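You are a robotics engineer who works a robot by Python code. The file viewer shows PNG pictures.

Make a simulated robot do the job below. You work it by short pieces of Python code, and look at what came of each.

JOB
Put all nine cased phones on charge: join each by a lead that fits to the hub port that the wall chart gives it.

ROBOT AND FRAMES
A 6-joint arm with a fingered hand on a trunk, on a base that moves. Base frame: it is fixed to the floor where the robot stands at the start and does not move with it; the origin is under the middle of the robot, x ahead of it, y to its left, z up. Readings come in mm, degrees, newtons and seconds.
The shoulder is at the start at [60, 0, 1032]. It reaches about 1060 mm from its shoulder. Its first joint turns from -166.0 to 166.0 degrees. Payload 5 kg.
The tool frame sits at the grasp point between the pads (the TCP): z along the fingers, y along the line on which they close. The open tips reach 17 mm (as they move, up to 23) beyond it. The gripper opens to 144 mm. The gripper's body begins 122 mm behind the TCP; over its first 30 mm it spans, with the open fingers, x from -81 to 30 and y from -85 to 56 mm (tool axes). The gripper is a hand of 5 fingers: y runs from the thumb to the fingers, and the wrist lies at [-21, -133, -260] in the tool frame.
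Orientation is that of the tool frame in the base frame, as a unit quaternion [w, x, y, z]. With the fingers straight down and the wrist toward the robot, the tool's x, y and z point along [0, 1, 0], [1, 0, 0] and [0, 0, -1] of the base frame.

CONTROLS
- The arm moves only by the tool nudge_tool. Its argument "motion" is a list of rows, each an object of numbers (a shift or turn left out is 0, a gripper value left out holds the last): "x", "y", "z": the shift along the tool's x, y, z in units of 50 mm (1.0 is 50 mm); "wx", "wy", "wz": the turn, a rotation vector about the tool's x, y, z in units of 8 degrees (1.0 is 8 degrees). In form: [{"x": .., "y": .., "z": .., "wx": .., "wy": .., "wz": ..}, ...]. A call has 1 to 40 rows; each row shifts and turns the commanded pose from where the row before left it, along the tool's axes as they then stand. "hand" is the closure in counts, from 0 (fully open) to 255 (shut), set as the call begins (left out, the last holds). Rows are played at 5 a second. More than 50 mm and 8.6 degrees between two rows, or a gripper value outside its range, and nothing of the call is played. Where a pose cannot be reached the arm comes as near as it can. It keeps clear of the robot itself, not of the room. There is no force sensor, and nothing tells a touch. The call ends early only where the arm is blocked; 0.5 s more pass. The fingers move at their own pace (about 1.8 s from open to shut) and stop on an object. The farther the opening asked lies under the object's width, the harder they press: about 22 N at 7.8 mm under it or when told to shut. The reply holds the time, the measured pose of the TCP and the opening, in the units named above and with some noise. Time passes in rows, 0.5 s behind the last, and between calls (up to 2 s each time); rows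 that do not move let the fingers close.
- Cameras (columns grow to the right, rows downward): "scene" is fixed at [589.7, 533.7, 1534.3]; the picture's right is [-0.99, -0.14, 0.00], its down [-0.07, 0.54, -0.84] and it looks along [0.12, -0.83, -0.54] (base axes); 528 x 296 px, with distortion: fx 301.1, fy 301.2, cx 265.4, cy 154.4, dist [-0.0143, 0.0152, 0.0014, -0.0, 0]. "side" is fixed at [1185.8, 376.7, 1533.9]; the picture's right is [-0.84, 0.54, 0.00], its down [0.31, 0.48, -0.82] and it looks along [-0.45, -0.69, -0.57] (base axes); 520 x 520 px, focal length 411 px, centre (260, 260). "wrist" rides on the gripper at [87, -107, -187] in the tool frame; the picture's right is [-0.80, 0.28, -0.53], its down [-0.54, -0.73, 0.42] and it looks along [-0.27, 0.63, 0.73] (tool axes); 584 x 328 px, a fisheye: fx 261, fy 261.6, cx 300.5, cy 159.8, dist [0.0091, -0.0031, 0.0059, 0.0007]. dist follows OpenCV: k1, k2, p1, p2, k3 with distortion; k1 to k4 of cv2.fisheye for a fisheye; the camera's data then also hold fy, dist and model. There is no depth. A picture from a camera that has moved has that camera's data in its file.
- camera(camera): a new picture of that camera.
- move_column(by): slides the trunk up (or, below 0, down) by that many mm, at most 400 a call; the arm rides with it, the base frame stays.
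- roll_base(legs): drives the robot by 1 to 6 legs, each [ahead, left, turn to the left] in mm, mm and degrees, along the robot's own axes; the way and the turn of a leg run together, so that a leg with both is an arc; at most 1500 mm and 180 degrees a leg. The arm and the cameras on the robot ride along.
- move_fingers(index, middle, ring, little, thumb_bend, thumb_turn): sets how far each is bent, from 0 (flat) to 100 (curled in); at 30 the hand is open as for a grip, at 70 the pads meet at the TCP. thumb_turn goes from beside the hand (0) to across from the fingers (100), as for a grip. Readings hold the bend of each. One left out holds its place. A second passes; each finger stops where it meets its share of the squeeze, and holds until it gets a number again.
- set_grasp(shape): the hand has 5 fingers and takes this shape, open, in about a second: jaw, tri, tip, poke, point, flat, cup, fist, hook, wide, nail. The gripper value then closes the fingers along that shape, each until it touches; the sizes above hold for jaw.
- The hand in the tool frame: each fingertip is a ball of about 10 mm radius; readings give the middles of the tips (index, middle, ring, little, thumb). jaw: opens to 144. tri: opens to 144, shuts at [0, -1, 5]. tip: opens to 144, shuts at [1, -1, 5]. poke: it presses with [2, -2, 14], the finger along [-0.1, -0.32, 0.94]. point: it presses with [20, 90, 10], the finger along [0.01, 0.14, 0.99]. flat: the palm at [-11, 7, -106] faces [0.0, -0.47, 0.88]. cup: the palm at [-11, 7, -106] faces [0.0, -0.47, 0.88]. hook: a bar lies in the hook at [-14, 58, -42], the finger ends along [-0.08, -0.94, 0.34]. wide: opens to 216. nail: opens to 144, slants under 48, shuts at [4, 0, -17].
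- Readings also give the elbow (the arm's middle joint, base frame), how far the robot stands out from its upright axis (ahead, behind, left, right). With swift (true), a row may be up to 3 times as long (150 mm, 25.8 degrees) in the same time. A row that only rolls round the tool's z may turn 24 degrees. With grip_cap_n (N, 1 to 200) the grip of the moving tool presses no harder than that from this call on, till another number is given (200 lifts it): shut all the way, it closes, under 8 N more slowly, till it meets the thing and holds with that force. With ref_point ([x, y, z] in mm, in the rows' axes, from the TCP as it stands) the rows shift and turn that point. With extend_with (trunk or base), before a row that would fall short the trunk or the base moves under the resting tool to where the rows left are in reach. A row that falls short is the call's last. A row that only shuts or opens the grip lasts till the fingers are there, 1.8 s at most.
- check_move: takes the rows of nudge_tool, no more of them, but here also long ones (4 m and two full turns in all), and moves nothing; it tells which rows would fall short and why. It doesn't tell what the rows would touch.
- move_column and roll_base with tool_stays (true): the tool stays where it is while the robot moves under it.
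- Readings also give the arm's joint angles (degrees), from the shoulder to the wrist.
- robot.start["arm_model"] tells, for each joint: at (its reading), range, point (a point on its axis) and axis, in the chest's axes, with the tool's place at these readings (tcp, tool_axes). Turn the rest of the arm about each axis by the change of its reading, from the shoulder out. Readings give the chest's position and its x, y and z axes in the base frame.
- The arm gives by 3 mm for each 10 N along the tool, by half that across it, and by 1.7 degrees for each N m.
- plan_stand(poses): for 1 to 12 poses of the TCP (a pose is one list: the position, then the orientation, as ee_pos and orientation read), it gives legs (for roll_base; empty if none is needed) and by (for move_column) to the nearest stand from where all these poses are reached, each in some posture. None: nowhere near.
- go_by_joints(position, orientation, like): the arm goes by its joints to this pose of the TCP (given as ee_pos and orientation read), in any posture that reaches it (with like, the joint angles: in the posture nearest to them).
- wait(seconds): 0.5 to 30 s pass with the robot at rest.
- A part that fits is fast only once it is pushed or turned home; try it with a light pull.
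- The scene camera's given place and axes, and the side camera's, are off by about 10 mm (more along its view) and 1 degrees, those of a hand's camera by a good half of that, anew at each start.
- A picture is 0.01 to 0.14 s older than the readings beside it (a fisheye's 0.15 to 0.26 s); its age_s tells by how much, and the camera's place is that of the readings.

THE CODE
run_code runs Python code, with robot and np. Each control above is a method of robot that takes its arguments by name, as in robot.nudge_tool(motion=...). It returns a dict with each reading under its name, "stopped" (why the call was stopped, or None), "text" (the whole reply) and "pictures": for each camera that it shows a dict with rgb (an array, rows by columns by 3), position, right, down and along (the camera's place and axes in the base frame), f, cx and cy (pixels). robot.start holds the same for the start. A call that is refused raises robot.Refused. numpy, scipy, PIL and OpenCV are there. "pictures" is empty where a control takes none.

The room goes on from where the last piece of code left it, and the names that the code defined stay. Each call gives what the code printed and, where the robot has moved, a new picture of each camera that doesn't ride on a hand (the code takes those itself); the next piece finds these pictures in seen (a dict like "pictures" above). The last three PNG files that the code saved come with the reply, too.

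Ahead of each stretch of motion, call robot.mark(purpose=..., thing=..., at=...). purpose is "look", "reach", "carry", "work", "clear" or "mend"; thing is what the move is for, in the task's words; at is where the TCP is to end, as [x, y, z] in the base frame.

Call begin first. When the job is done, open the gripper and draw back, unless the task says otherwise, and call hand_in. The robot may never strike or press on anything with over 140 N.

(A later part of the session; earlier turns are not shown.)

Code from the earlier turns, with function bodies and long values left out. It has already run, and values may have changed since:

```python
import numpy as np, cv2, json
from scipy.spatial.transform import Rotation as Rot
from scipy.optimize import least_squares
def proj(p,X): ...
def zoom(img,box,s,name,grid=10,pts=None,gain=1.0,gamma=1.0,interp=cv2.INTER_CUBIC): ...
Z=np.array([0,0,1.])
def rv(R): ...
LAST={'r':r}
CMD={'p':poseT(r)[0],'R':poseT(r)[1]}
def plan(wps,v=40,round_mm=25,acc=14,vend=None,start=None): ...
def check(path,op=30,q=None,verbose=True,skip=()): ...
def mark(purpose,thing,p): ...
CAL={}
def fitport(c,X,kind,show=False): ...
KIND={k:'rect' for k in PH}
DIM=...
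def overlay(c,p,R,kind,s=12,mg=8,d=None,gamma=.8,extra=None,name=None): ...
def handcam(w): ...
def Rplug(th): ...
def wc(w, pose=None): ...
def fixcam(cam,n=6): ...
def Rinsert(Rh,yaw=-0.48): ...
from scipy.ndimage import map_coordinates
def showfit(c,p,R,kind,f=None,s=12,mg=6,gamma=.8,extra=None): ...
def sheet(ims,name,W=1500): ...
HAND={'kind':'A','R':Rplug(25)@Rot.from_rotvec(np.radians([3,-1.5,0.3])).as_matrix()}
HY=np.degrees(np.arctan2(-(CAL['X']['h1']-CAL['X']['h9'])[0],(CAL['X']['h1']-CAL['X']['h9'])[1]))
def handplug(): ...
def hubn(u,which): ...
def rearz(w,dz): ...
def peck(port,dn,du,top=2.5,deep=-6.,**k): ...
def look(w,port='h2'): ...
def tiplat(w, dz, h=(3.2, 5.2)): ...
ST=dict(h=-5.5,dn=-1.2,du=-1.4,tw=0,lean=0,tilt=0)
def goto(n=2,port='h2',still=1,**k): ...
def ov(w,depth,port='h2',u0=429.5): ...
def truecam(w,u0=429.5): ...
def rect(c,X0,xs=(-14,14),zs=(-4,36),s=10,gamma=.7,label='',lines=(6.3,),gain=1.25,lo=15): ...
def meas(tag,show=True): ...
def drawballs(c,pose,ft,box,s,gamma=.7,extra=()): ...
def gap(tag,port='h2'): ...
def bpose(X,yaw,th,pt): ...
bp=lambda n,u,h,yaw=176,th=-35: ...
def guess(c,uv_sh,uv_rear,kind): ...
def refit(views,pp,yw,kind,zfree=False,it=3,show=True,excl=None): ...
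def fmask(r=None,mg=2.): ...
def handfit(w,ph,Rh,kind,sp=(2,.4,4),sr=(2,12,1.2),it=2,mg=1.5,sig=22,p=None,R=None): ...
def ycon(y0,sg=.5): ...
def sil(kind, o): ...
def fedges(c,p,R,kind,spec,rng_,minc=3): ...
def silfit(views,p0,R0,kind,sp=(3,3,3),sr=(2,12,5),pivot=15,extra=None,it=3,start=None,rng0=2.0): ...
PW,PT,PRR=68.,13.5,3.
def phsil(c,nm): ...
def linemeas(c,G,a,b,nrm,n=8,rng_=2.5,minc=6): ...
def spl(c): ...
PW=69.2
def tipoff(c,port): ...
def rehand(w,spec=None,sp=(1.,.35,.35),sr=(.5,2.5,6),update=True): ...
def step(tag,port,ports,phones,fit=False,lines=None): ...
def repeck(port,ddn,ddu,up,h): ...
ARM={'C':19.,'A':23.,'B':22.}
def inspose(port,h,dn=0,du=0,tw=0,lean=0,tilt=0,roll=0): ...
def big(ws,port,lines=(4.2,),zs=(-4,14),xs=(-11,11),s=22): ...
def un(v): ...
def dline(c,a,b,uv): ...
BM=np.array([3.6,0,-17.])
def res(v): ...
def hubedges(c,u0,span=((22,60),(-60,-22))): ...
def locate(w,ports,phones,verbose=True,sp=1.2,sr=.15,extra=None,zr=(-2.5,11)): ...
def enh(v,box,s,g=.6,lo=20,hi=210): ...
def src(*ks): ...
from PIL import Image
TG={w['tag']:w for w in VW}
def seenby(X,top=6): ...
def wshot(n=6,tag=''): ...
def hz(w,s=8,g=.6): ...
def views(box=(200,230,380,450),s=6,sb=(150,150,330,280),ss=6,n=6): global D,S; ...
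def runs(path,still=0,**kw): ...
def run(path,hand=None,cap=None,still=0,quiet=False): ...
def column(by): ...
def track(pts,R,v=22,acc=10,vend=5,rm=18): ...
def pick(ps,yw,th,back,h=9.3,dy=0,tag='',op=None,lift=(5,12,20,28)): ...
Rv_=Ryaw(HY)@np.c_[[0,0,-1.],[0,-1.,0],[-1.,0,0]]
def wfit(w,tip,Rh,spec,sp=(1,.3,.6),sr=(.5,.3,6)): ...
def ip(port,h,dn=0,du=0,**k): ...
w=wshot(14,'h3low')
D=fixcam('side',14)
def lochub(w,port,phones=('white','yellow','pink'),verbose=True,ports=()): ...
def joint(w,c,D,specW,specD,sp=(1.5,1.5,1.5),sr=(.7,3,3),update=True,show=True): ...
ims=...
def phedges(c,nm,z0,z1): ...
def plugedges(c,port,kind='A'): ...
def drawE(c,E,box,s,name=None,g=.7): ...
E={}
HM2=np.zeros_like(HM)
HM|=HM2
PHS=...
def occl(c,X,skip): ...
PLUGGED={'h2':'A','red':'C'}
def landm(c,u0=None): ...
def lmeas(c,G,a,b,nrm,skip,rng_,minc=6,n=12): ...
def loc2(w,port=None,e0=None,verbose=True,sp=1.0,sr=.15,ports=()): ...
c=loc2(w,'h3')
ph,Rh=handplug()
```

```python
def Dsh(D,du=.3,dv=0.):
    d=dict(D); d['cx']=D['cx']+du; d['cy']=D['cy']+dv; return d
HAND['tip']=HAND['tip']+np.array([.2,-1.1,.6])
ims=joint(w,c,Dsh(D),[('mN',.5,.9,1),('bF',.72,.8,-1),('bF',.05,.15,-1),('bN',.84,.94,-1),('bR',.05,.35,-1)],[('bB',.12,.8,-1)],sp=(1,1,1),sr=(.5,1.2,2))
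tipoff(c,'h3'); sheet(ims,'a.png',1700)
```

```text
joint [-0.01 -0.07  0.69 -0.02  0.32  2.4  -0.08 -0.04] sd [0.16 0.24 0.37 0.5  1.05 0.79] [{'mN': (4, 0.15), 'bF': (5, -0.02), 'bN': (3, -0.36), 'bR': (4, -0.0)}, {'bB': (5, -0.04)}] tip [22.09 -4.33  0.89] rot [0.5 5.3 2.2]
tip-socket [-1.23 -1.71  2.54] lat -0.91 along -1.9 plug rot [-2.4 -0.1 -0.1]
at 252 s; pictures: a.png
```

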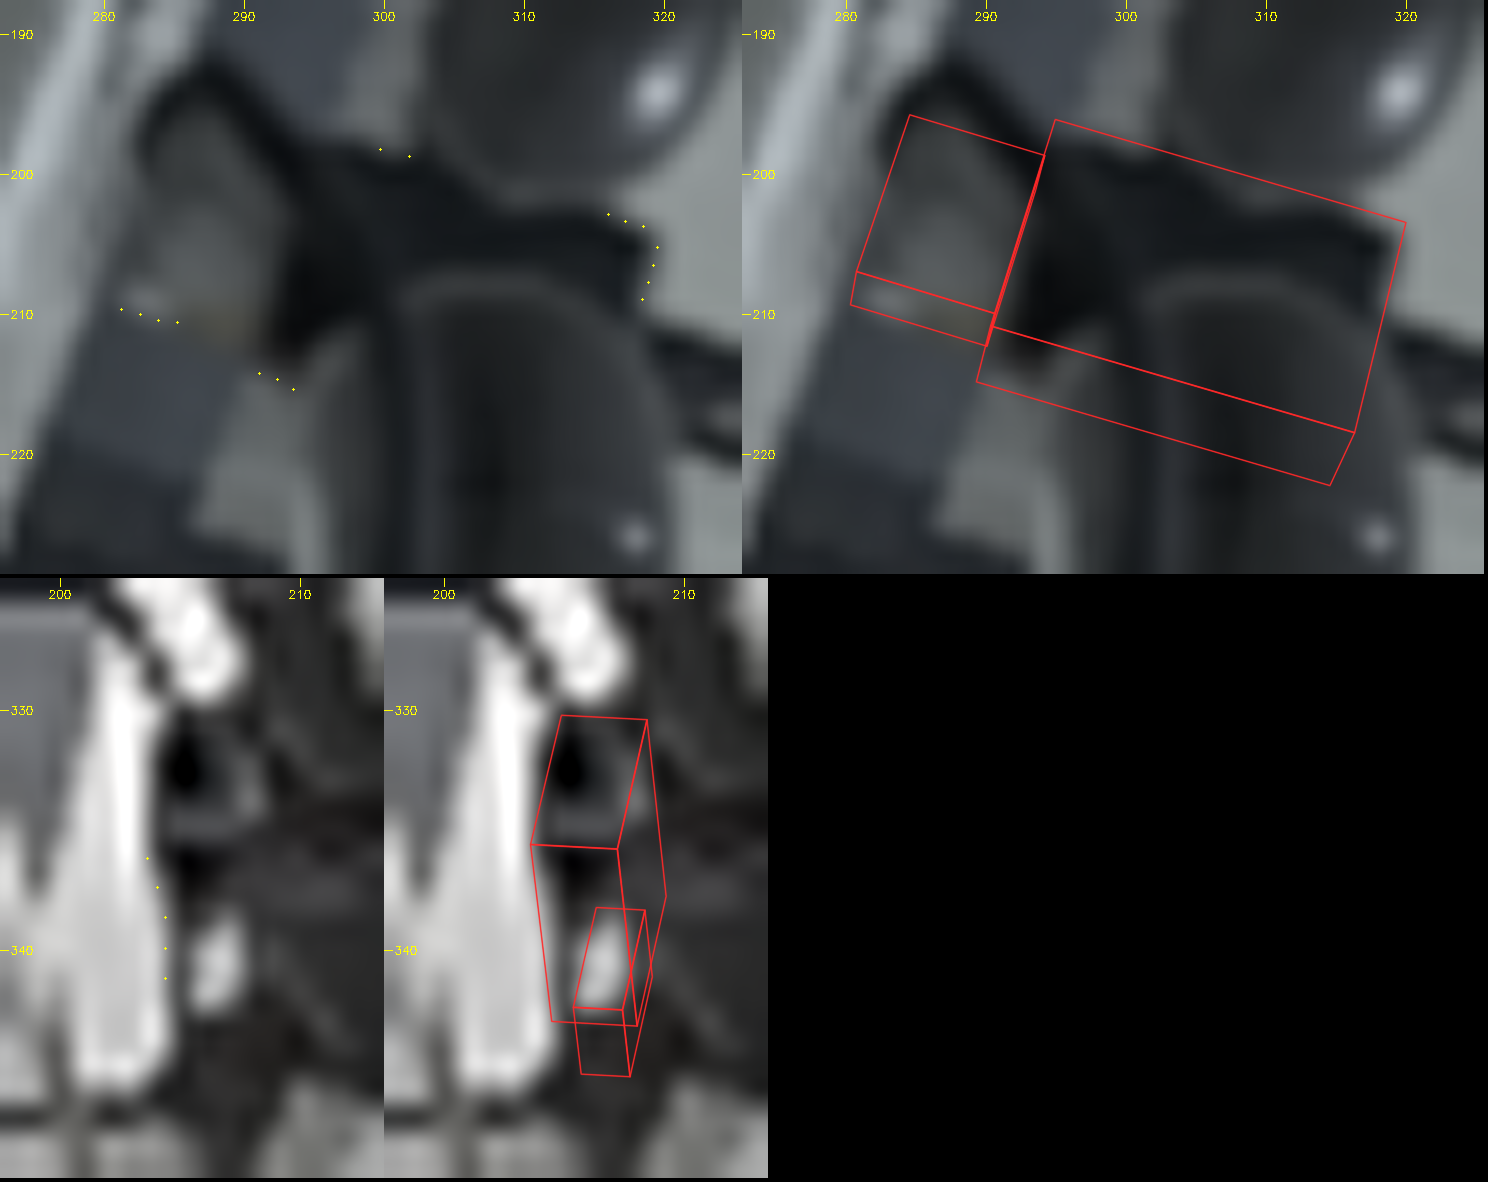

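```python
ERR=c['err'].copy()
path=[ip('h3',2.2,0,3.5),ip('h3',1.8,0,7),ip('h3',1.8,0,7),ip('h3',1.6,0,3),ip('h3',1.4,0,.3),ip('h3',1.3,0,0)]
run(path,still=1); ST.update(h=1.3-ERR[2],dn=-ERR[0],du=-ERR[1])
def lookA(tag,port,specW,specD,sr=(.5,1.2,2),sp=(1,1,1)):
    global w,D,c
    w=wshot(14,tag); D=fixcam('side',14); c=loc2(w,port,e0=ERR,verbose=False); print(tag,'err',c['err'].round(2),'sd',c['sd'].round(2),LAST['r']['gripper_width'],LAST['r']['fingertips'][0],LAST['r']['fingertips'][4])
    ims=joint(w,c,Dsh(D),specW,specD,sp=sp,sr=sr); o=tipoff(c,port)
    sheet(ims+[rect(c,CAL['X'][port],zs=(-5,36),s=13,gain=1.6)],'a.png',1700); return o
SW=[('mN',.5,.9,1),('bF',.72,.8,-1),('bF',.05,.15,-1),('bN',.84,.94,-1),('bR',.05,.35,-1)]; SD=[('bB',.12,.8,-1)]
lookA('h3a','h3',SW,SD)
```

```text
t 253.8 at [872.71 388.28 892.2 ] err [-0.9   1.12 -3.37] rot [ 0.13  0.42 -0.21] w 6.7 tips [4.8, 11.5, -16.2] [2.3, -17.9, -16.8] q [ 28.  20. 128. -29. -54. -36.] cz 1032.1
h3a err [ 0.46  1.97 -1.79] sd [0.55 0.29 0.17] 6.7 [4.8, 11.5, -16.2] [2.3, -17.9, -16.8]
joint [-0.01  0.07  0.18  0.    0.51 -0.43 -0.1  -0.02] sd [0.17 0.25 0.37 0.5  1.06 0.8 ] [{'mN': (4, -0.02), 'bF': (5, -0.03), 'bN': (2, -0.29), 'bR': (4, -0.0)}, {'bB': (5, -0.01)}] tip [22.07 -4.21  0.93] rot [0.5 5.8 1.8]
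tip-socket [-0.1   1.17  1.3 ] lat 1.07 along 0.47 plug rot [ 0.6 -0.3 -0.1]
at 254 s; pictures: scene, side, a.png
```

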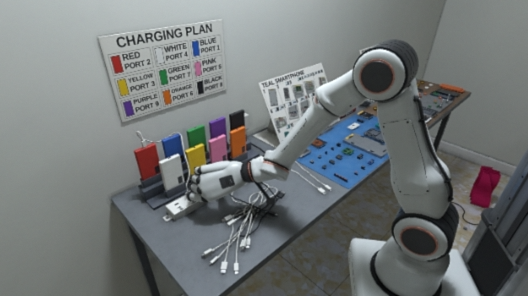

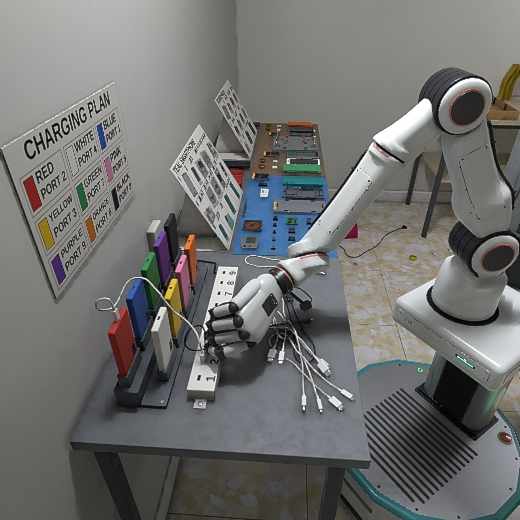

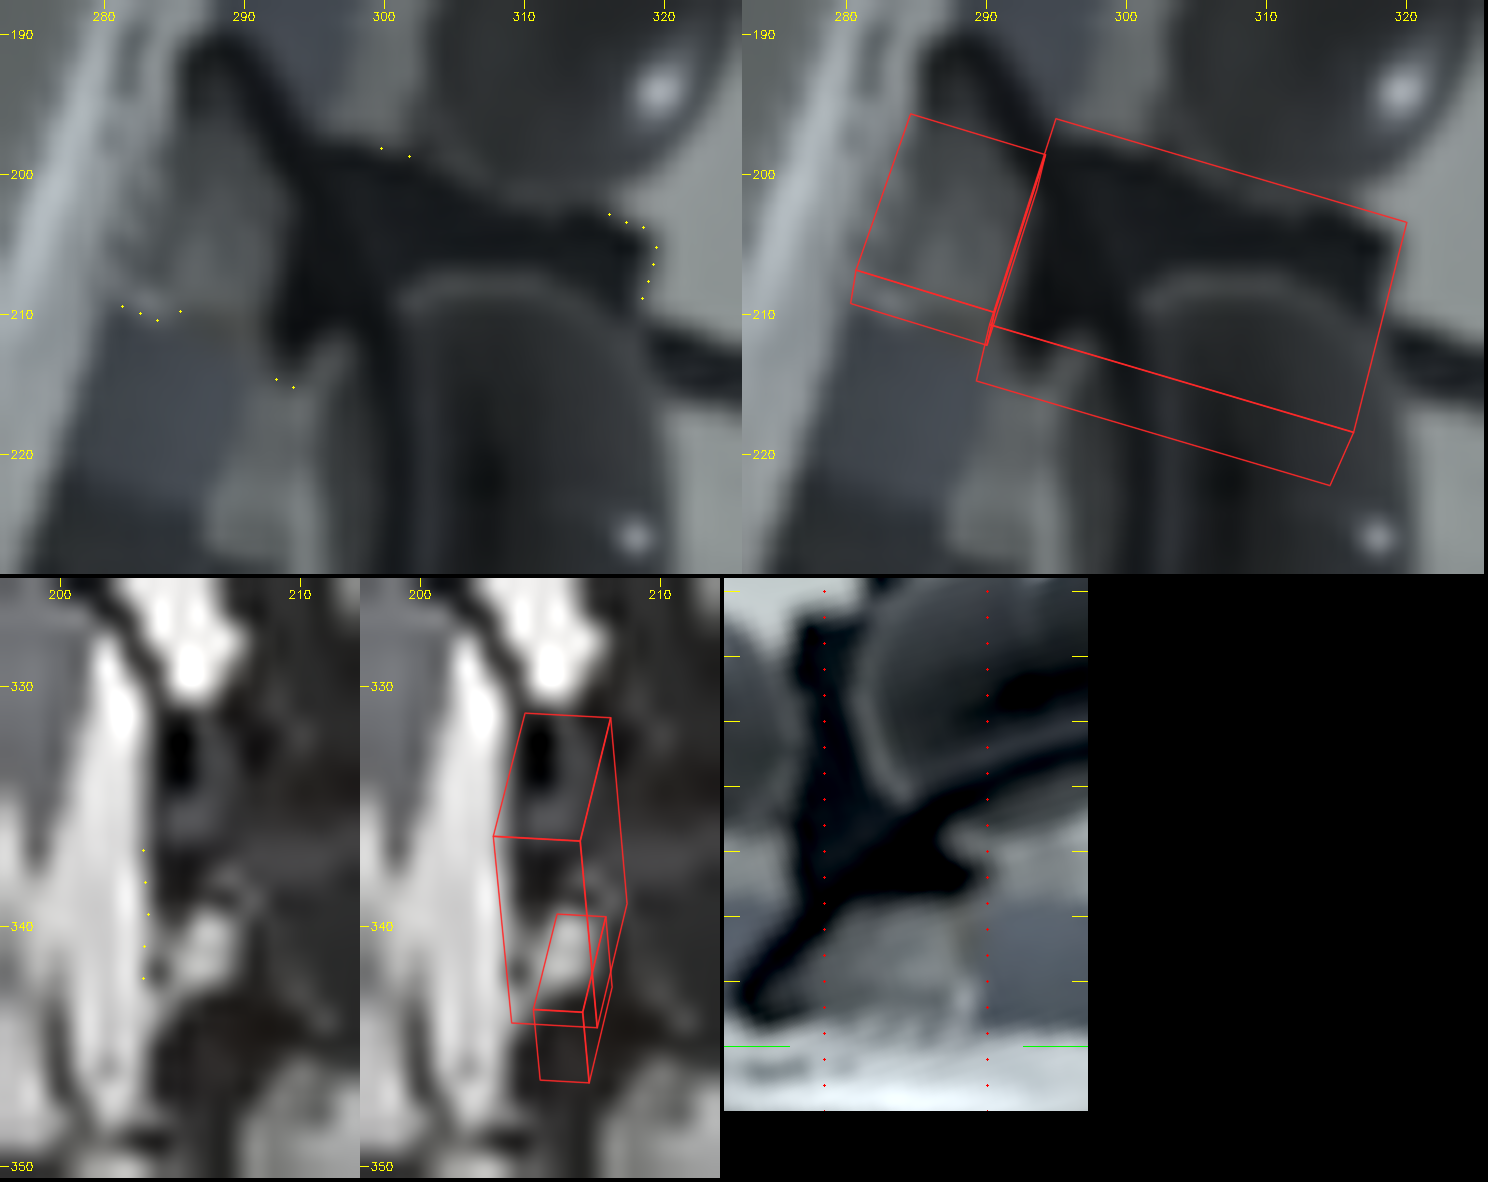

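```python
ERR=c['err'].copy()
mark('work','hub plug of the black lead: push it into port 3',inspose('h3',-9)[0])
run([ip('h3',1.,0,0),ip('h3',.6,0,0),ip('h3',-.6,0,0),ip('h3',-1.6,0,0),ip('h3',-2.6,0,0)],still=1); ST.update(h=-2.6-ERR[2],dn=-ERR[0],du=-ERR[1])
lookA('h3b','h3',SW,SD)
```

```text
t 255.5 at [872.77 387.06 889.2 ] err [-1.05  0.85 -2.39] rot [ 0.12  0.37 -0.22] w 5.3 tips [4.8, 11.5, -16.2] [2.4, -18.3, -17.0] q [ 28.  20. 128. -30. -53. -36.] cz 1032.2
h3b err [ 0.15  1.65 -0.88] sd [0.5  0.29 0.17] 5.3 [4.8, 11.5, -16.2] [2.4, -18.3, -17.0]
joint [-0.43  0.19 -0.74  0.02  0.27  1.26  0.02  0.03] sd [0.18 0.26 0.38 0.5  1.06 0.84] [{'mN': (2, 0.01), 'bF': (5, -0.0), 'bR': (4, 0.01)}, {'bB': (5, 0.04)}] tip [21.28 -4.94  1.5 ] rot [0.5 6.1 3. ]
tip-socket [ 0.5  -1.   -1.24] lat -1.12 along -0.05 plug rot [-1.1 -0.1 -0.1]
at 256 s; pictures: scene, side, a.png
```

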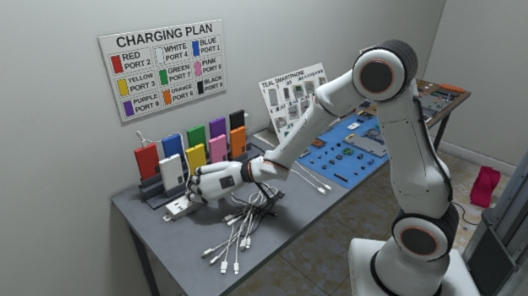

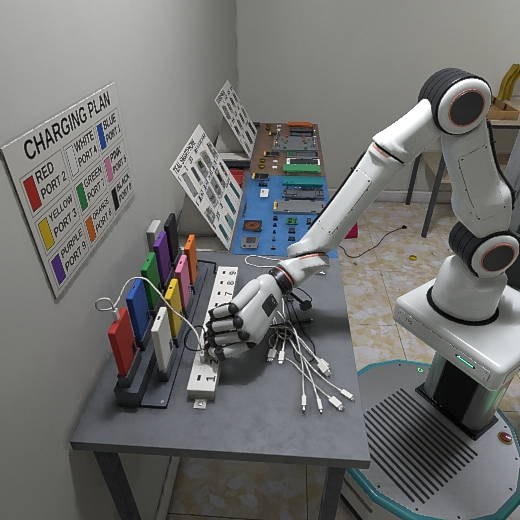

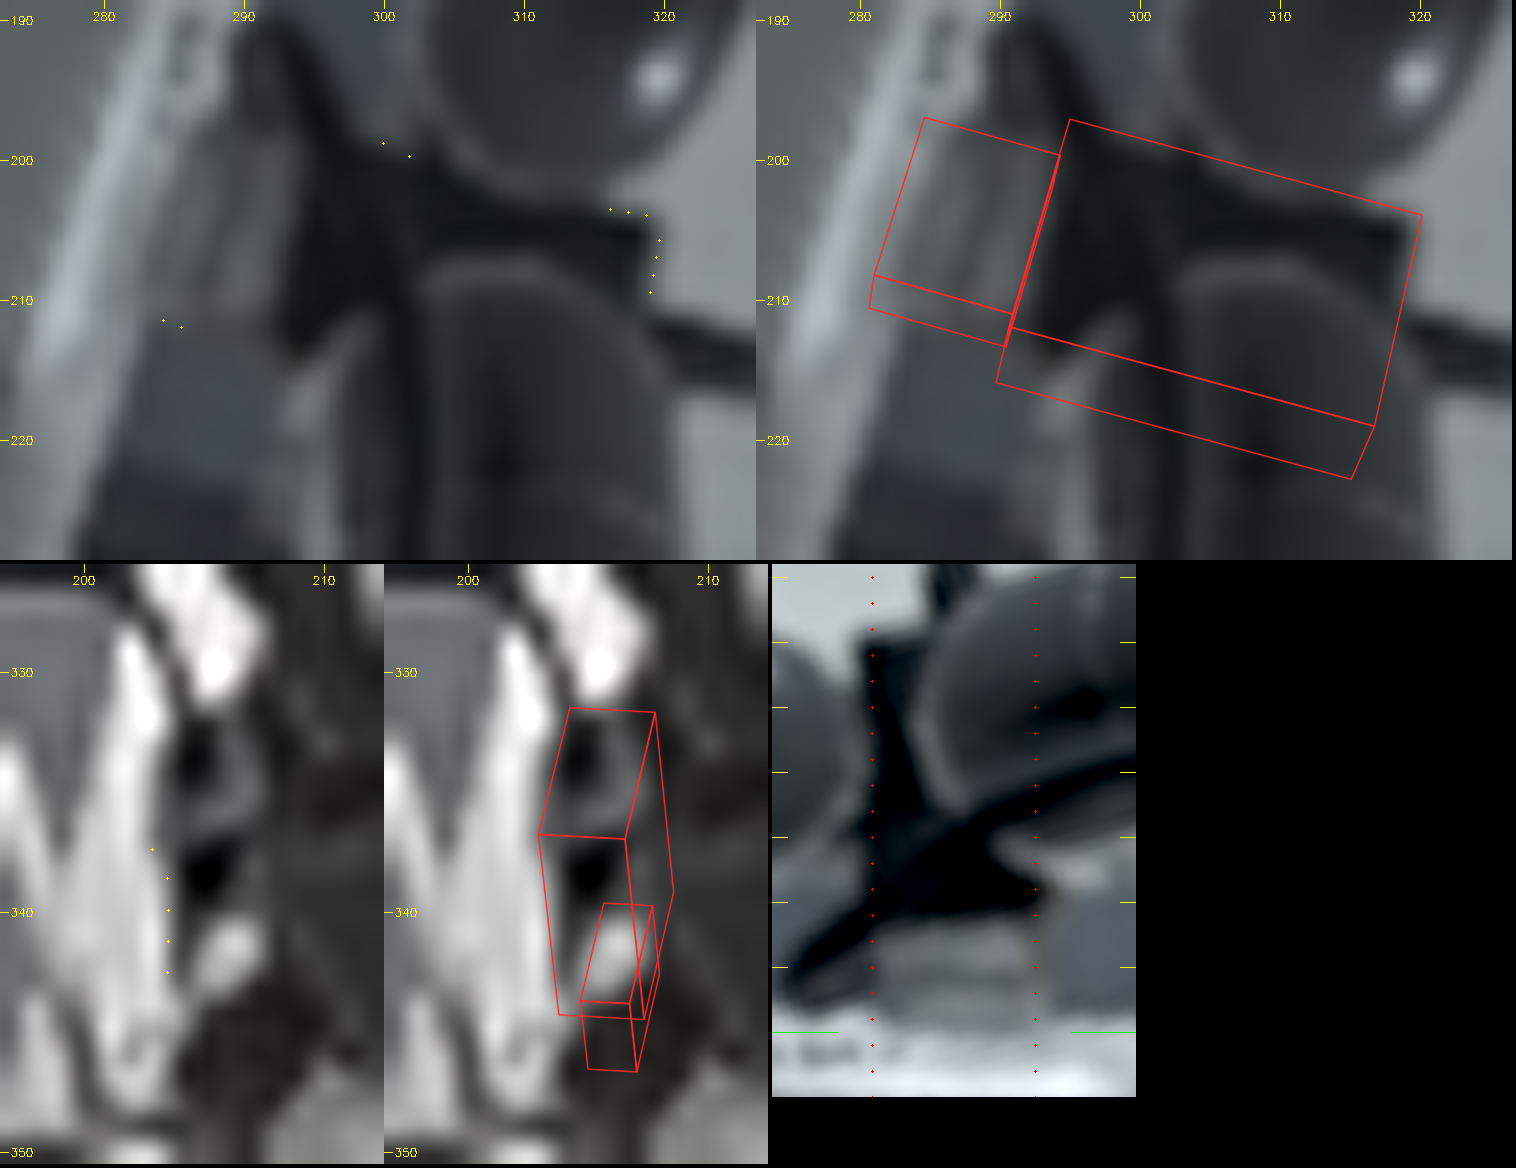

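```python
def nud(port,n=2,still=1,**d):
    a=dict(ST); b={k:a[k]+d.get(k,0) for k in a}
    # relative to the present commanded pose, about the plug tip
    p0,R0=CMD['p'].copy(),CMD['R'].copy(); tip=p0+R0@HAND['tip']; path=[]
    for t in np.linspace(0,1,n+1)[1:]:
        Q=Rot.from_rotvec(np.radians([d.get('tilt',0)*t,d.get('lean',0)*t,d.get('tw',0)*t])).as_matrix()
        path.append((tip+np.array([d.get('dn',0),d.get('du',0),d.get('h',0)])*t-Q@R0@HAND['tip'],Q@R0))
    return run(path,still=still,quiet=True)
nud('h3',n=3,du=1.9,dn=-.3,h=-.4,tilt=1.)
lookA('h3c','h3',SW,SD)
```

```text
h3c err [ 0.54  0.95 -1.57] sd [0.53 0.29 0.17] 3.4 [5.2, 11.1, -15.0] [1.7, -17.4, -15.9]
joint [-0.44  0.84 -0.33  0.01 -0.31 -0.   -0.02 -0.01] sd [0.19 0.25 0.38 0.5  1.06 0.85] [{'mN': (2, -0.01), 'bF': (5, -0.02), 'bR': (4, 0.03)}, {'bB': (5, 0.01)}] tip [20.77 -5.76  1.46] rot [0.5 5.8 3. ]
tip-socket [ 0.75 -0.73 -1.86] lat -1.0 along 0.31 plug rot [-0.4  0.3 -0.1]
at 257 s; pictures: scene, side, a.png
```

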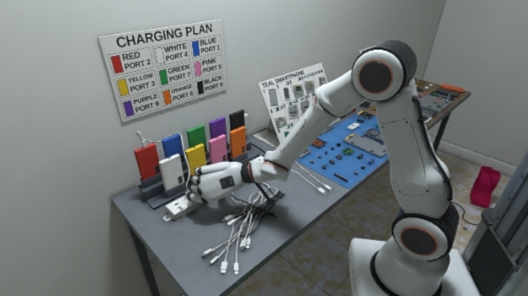

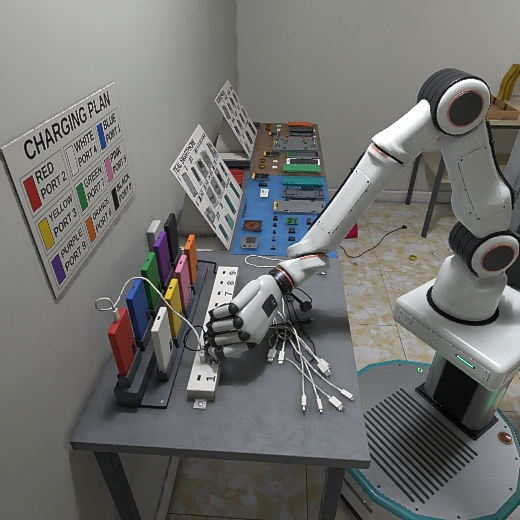

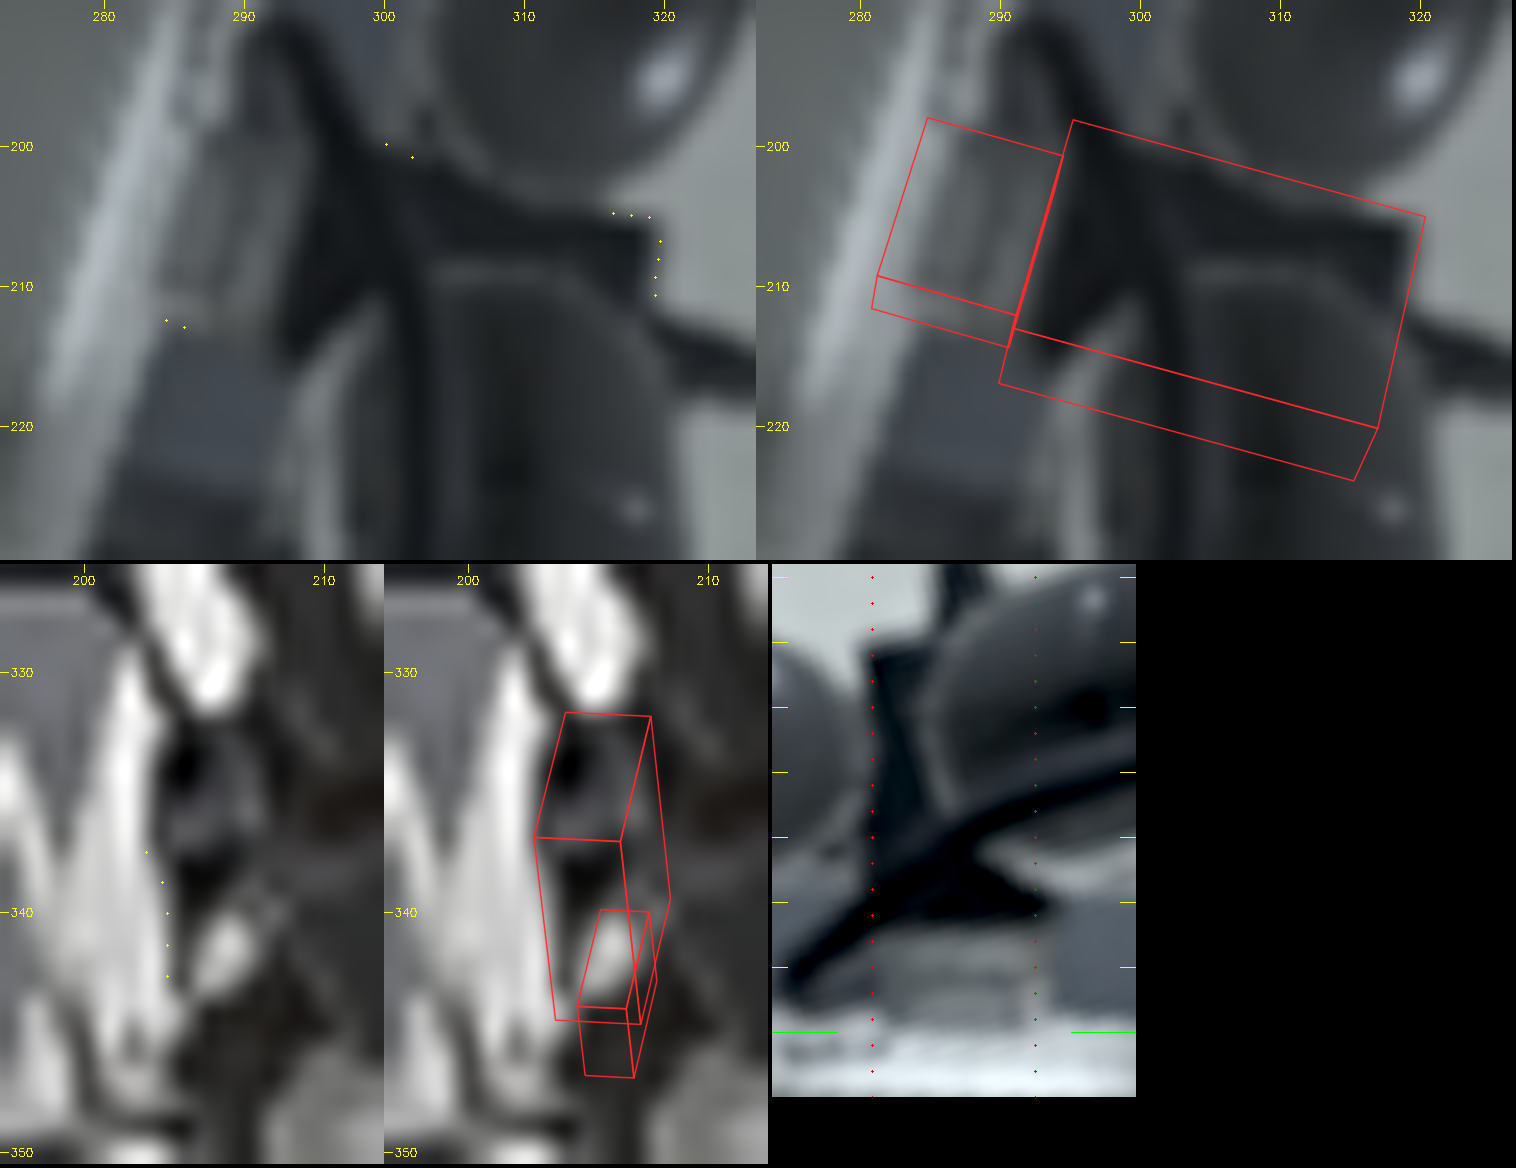

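```python
def walk(seq,still=1,piv=None):
    # seq: (dz, twist, roll, dn, du) from the present pose; twist about the plug axis, roll about the pinch
    p0,R0=CMD['p'].copy(),CMD['R'].copy(); X=p0+R0@(HAND['tip']-HAND['R'][:,0]*ARM[HAND['kind']]) if piv is None else piv; path=[]
    for s in seq:
        s=list(s)+[0]*(5-len(s)); Q=Rot.from_rotvec(np.radians([0,0,s[1]])).as_matrix()@Rot.from_rotvec(np.radians([s[2],0,0])).as_matrix()
        path.append((X+[s[3],s[4],s[0]]+Q@(p0-X),Q@R0))
    return run(path,still=still,quiet=True)
walk([(-1.2,0,.5),(-2.2,4,1),(-3,5,1.5),(-3.6,0,2),(-4.2,-5,2),(-4.7,-5,2),(-5.2,0,2),(-5.5,0,2)])
lookA('h3d','h3',SW[1:],SD,sp=(2,1.5,1.5),sr=(.5,3,4))
```

```text
h3d err [1.22 1.11 2.3 ] sd [0.57 0.31 0.53] 3.8 [5.2, 11.1, -15.0] [0.1, -18.3, -17.3]
joint [-0.47 -0.97 -0.7   0.01 -2.06  0.72 -0.    0.02] sd [0.23 0.26 0.4  0.5  2.01 1.39] [{'bF': (3, 0.0), 'bN': (3, -0.01), 'bR': (4, 0.0)}, {'bB': (5, 0.04)}] tip [20.44 -5.07  1.08] rot [0.6 3.7 3.7]
tip-socket [ 1.25  0.95 -2.98] lat 0.24 along 1.55 plug rot [ 1.1  2.3 -0.1]
at 259 s; pictures: scene, side, a.png
```

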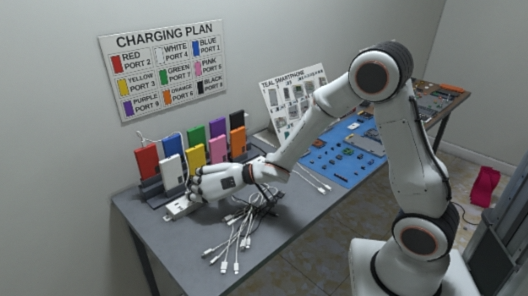

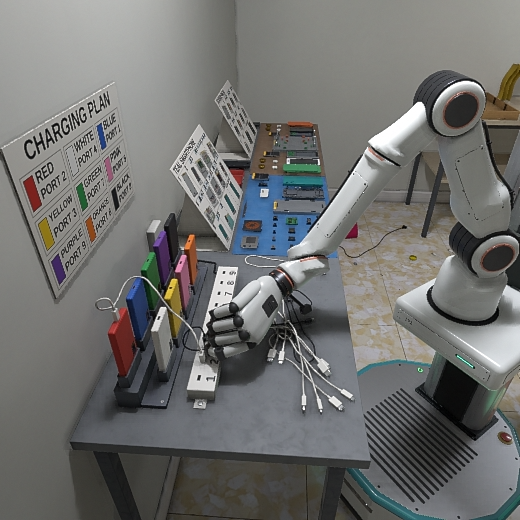

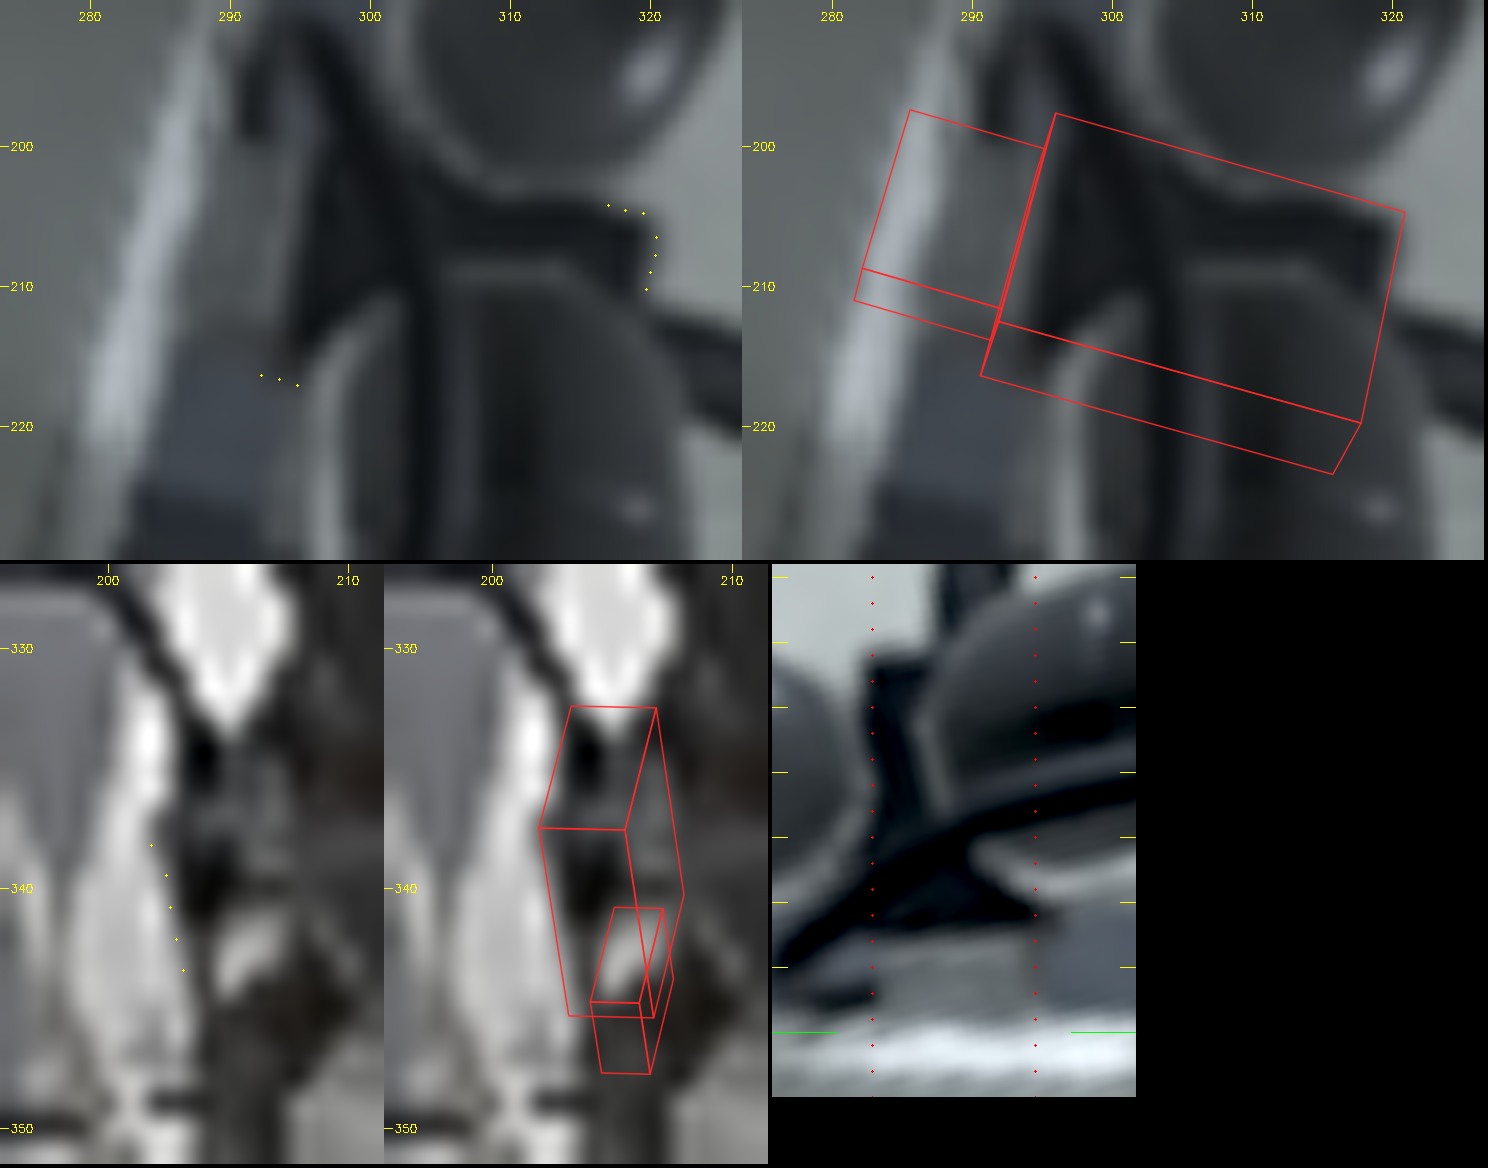

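```python
walk([(-.4,4,1.5,-.4,-.3),(-.8,7,2.5,-.6,-.5),(-1.1,2,3,-.7,-.6),(-1.4,-5,3,-.7,-.6),(-1.7,-7,3,-.7,-.6),(-2,-1,3,-.7,-.6),(-2.3,5,3,-.7,-.6),(-2.6,7,3,-.7,-.6),(-2.8,3,3,-.7,-.6),(-3,0,3,-.7,-.6)])
ERR=np.array([1,1,2.5]); lookA('h3e','h3',SW[1:],SD,sp=(2,1.5,1.5),sr=(.5,3,4))
```

```text
h3e err [0.82 1.84 2.72] sd [0.97 0.32 0.65] 3.3 [4.5, 11.3, -13.0] [0.2, -17.3, -16.9]
joint [-1.32 -0.53 -1.09  0.04  0.07  3.88 -0.13  0.02] sd [0.21 0.26 0.39 0.5  1.93 1.33] [{'bF': (4, -0.15), 'bN': (3, -0.07), 'bR': (4, 0.0)}, {'bB': (5, 0.01)}] tip [18.67 -6.15  1.52] rot [0.8 3.8 7.6]
tip-socket [ 1.36  0.97 -4.28] lat 0.21 along 1.66 plug rot [0.2 2.2 0.3]
at 261 s; pictures: scene, side, a.png
```

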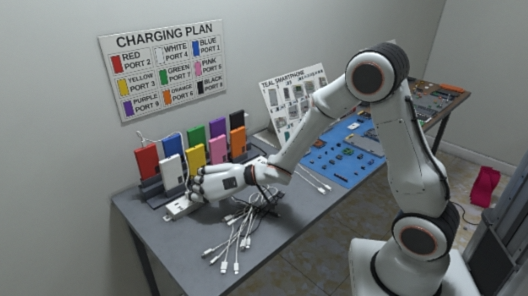

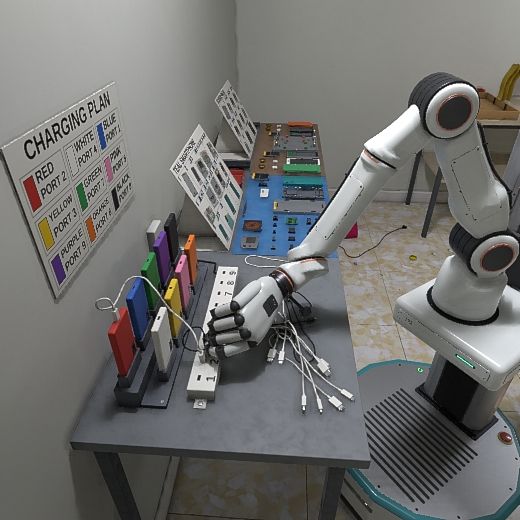

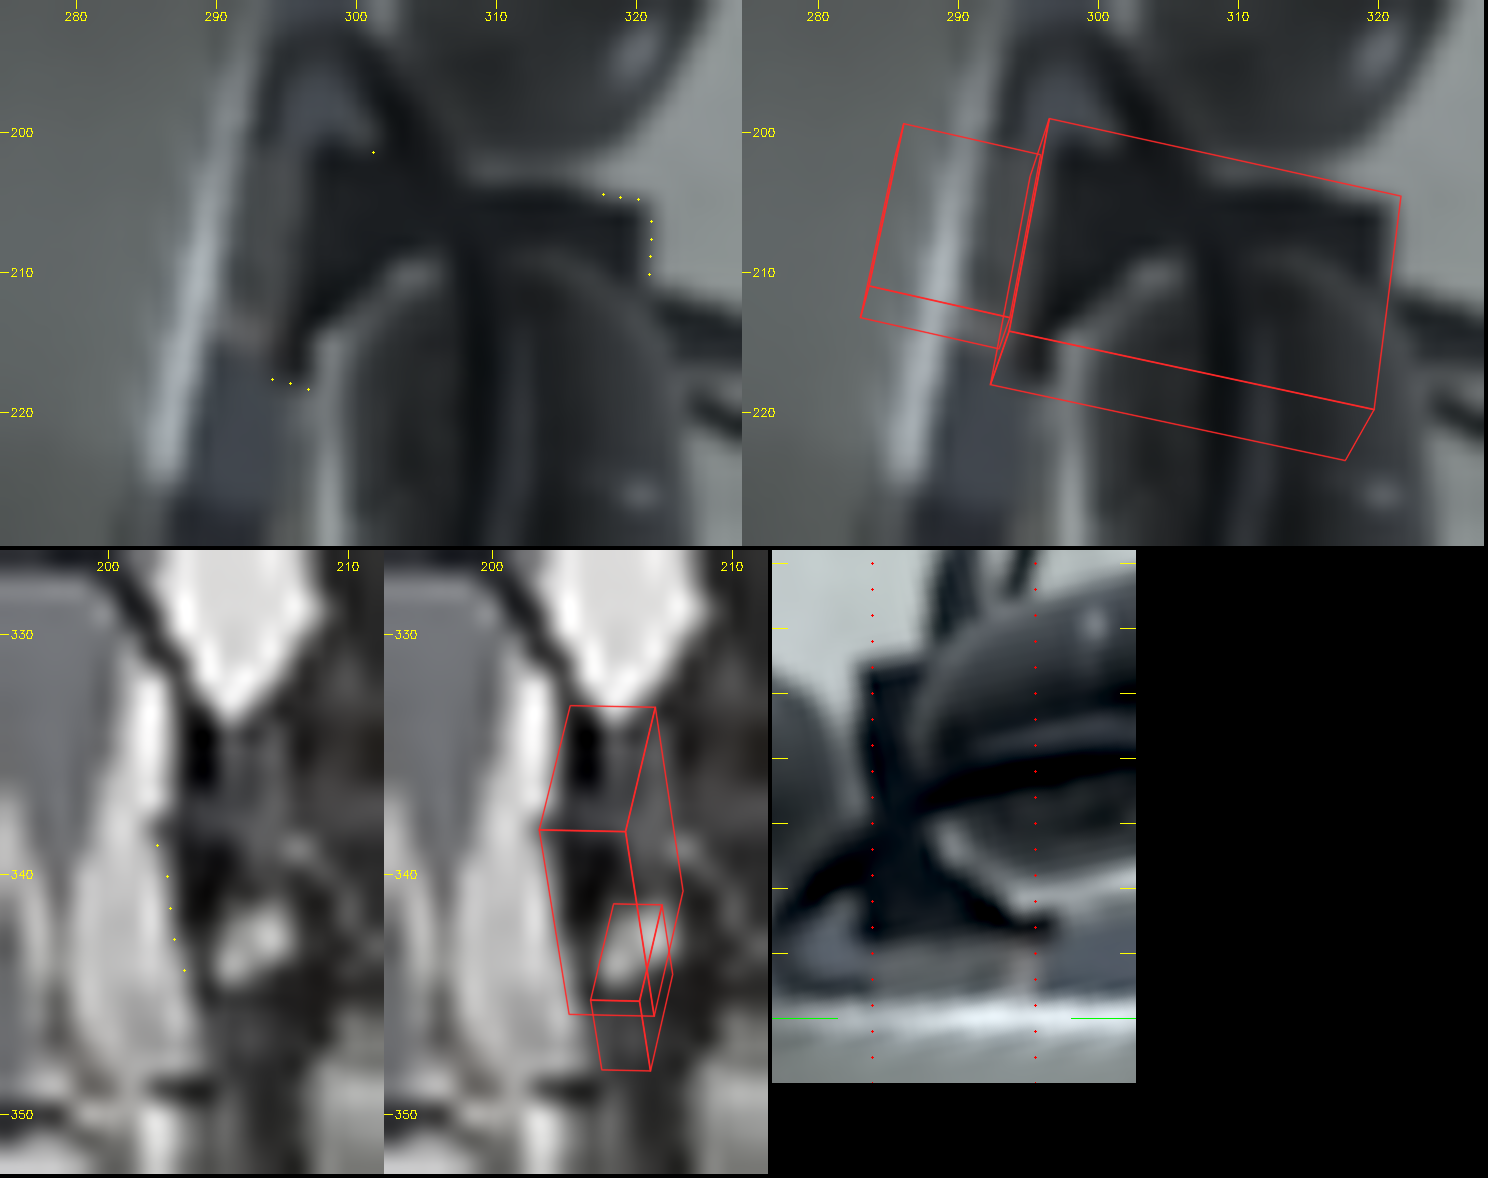

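```python
walk([(-.3,-4,0,-.4,-.3),(-.7,-7,0,-.8,-.6),(-1.1,-2,0,-.9,-.7),(-1.4,5,0,-.9,-.7),(-1.7,7,0,-.9,-.7),(-2,1,0,-.9,-.7),(-2.3,-5,0,-.9,-.7),(-2.6,-7,0,-.9,-.7),(-2.8,-3,0,-.9,-.7),(-3,0,0,-.9,-.7)])
ERR=np.array([.8,1.5,2.5]); lookA('h3f','h3',SW[1:],SD,sp=(2,1.5,1.5),sr=(.5,3,4)); print(c['position'])
```

```text
h3f err [0.79 1.73 2.38] sd [0.97 0.32 0.64] 3.8 [5.0, 11.6, -14.9] [0.2, -17.3, -16.9]
joint [-1.29 -0.08 -0.31  0.03 -1.1   0.37 -0.14 -0.  ] sd [0.21 0.26 0.39 0.5  1.89 1.35] [{'bF': (4, -0.1), 'bN': (1, -0.32), 'bR': (4, 0.01)}, {'bB': (5, -0.0)}] tip [17.55 -6.06  0.83] rot [0.9 2.7 8. ]
tip-socket [ 0.28  0.17 -6.32] lat 0.02 along 0.33 plug rot [ 0.1  3.3 -0.1]
[659.76 274.22 866.48]
at 264 s; pictures: scene, side, a.png
```

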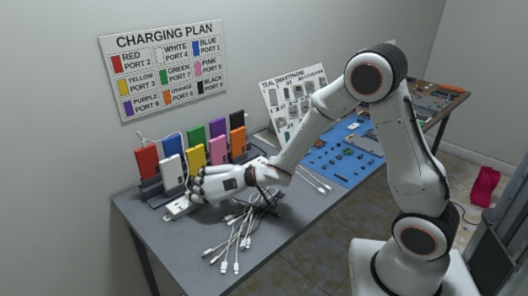

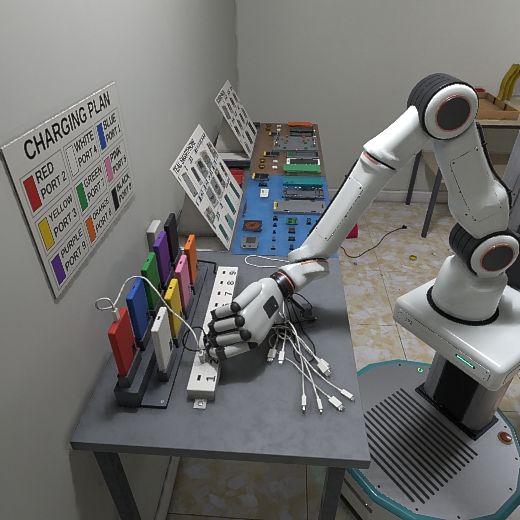

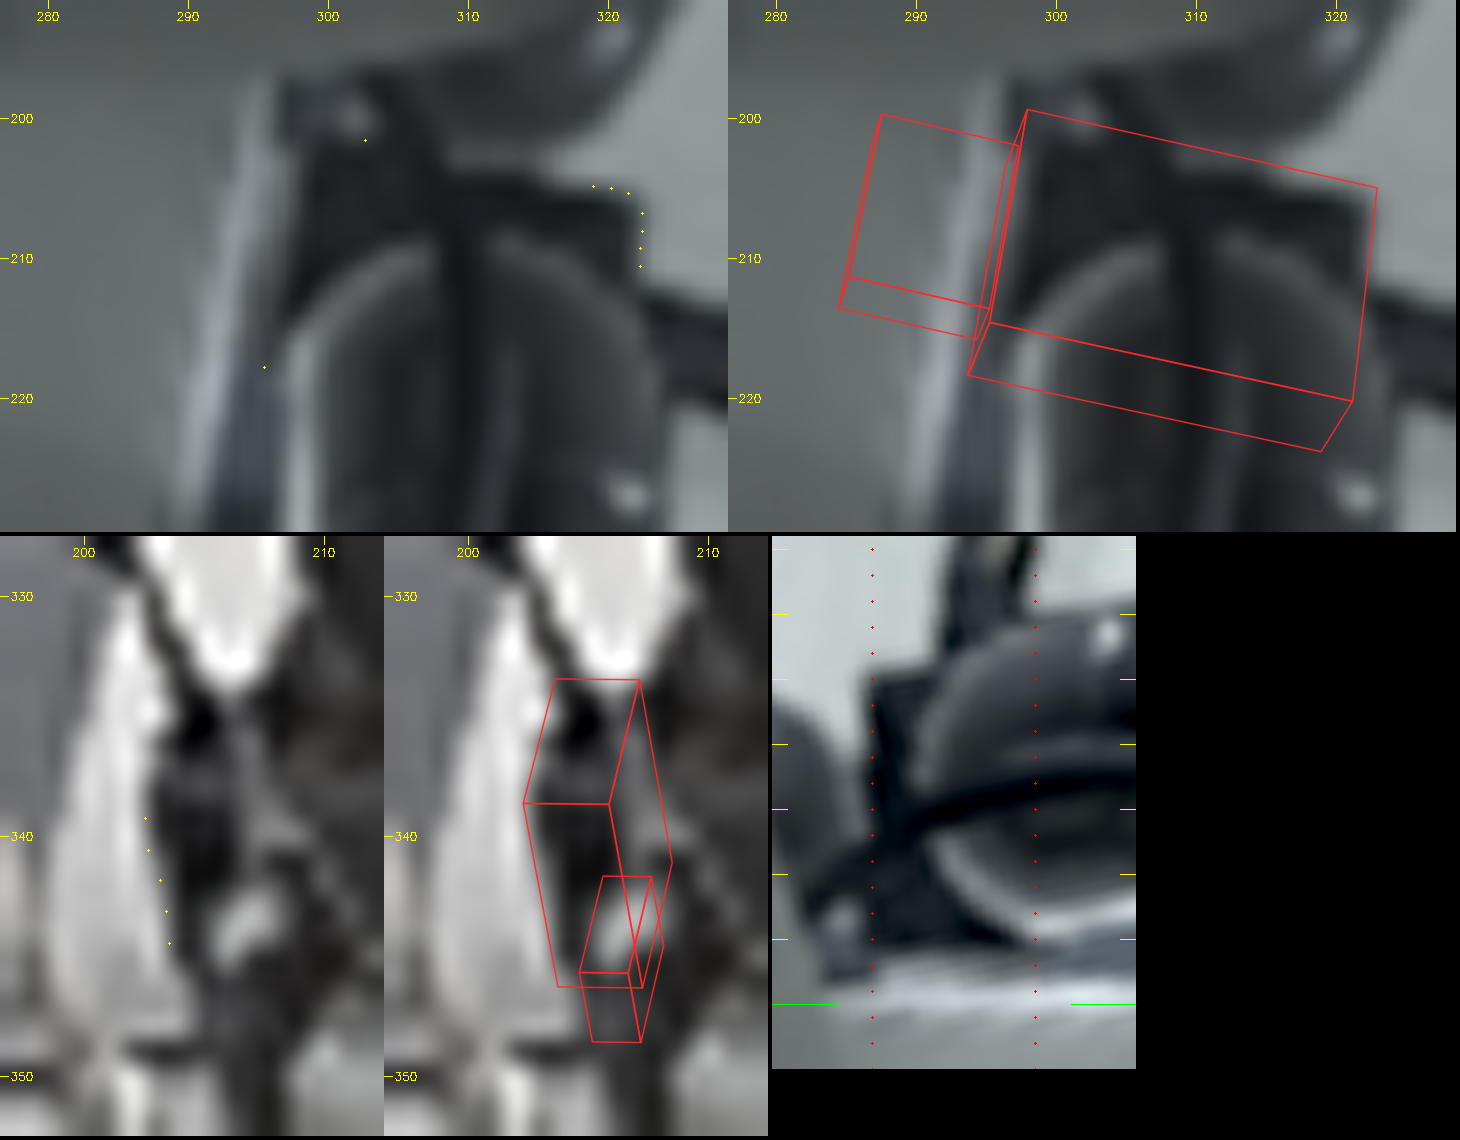

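```python
def deep(port,zb,tw=0,th=27,dn=0,du=0,err=None,roll=0):
    e=ERR0 if err is None else err
    R=Rot.from_rotvec(np.radians([0,0,tw])).as_matrix()@Rot.from_rotvec(np.radians([roll,0,0])).as_matrix()@Rinsert(Rplug(th),HY); return CAL['X'][port]+[dn,du,zb]-e-R@BM,R
ERR0=np.array([.0,1.2,-1.7])
p0,R0_=CMD['p'].copy(),CMD['R'].copy(); g=deep('h3',22.,tw=11,dn=-1.,du=1.)
path=[(p0+[0,0,4.5],R0_),(p0+[0,0,6],R0_)]+plan([g],v=20,acc=10,vend=8,start=(p0+[0,0,6],R0_))
check(path,30); print(g[0]-p0)
run(path,hand=206,still=1); ERR=ERR0.copy()
w=wshot(12,'h3deep'); c=loc2(w,'h3',e0=ERR); D=fixcam('side',10); P_,R_=c['pose']; ft=np.array(LAST['r']['fingertips'])
print('balls',ft[[0,4]]@R_.T+P_-CAL['X']['h3'])
sheet([rect(c,CAL['X']['h3'],xs=(-25,25),zs=(-5,40),s=13,gain=1.6),zoom(D['avg'],(185,320,225,365),16,None,gamma=.7)],'a.png',1700)
```

```text
rows 8 ikerr 0.0 qend [ 34.  23. 122. -51. -57. -24.] qmin [ 30.  23. 122. -51. -62. -31.] qmax [ 34.  23. 129. -27. -57. -24.] dq [1. 0. 1. 5. 1. 2.]
  clear {'table': (6.9, 77, 0), 'hub': (-6.1, 14, 0), 'front': (51.8, 11, 7), 'rack': (43.1, 11, 7), 'plate': (40.3, 14, 7)}
[ 9.07  0.73 11.06]
t 265.6 at [879.94 387.38 886.7 ] err [-1.04 -0.12 -4.49] rot [ 0.07  0.31 -0.15] w 27.9 tips [3.0, 24.1, -16.3] [2.7, -24.4, -17.4] q [ 34.  23. 122. -50. -57. -24.] cz 1030.7
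loc-cmd [-2.05  1.26 -1.55] [ 0.11  0.18 -0.02] read-cmd [-1.99  0.04 -3.98] sd [0.47 0.43 0.17] {'blueT': 0.3, 'yellowR0': 0.4, 'yellowT': -0.7, 'h2bF': 0.1, 'h2bN': -0.8, 'hub260': 0.0, 'hub340': 0.0, 'hub420': 0.0} {}
balls [[ -6.59  24.91  22.47]
 [  1.5  -22.92  23.12]]
at 266 s; pictures: scene, side, a.png
```

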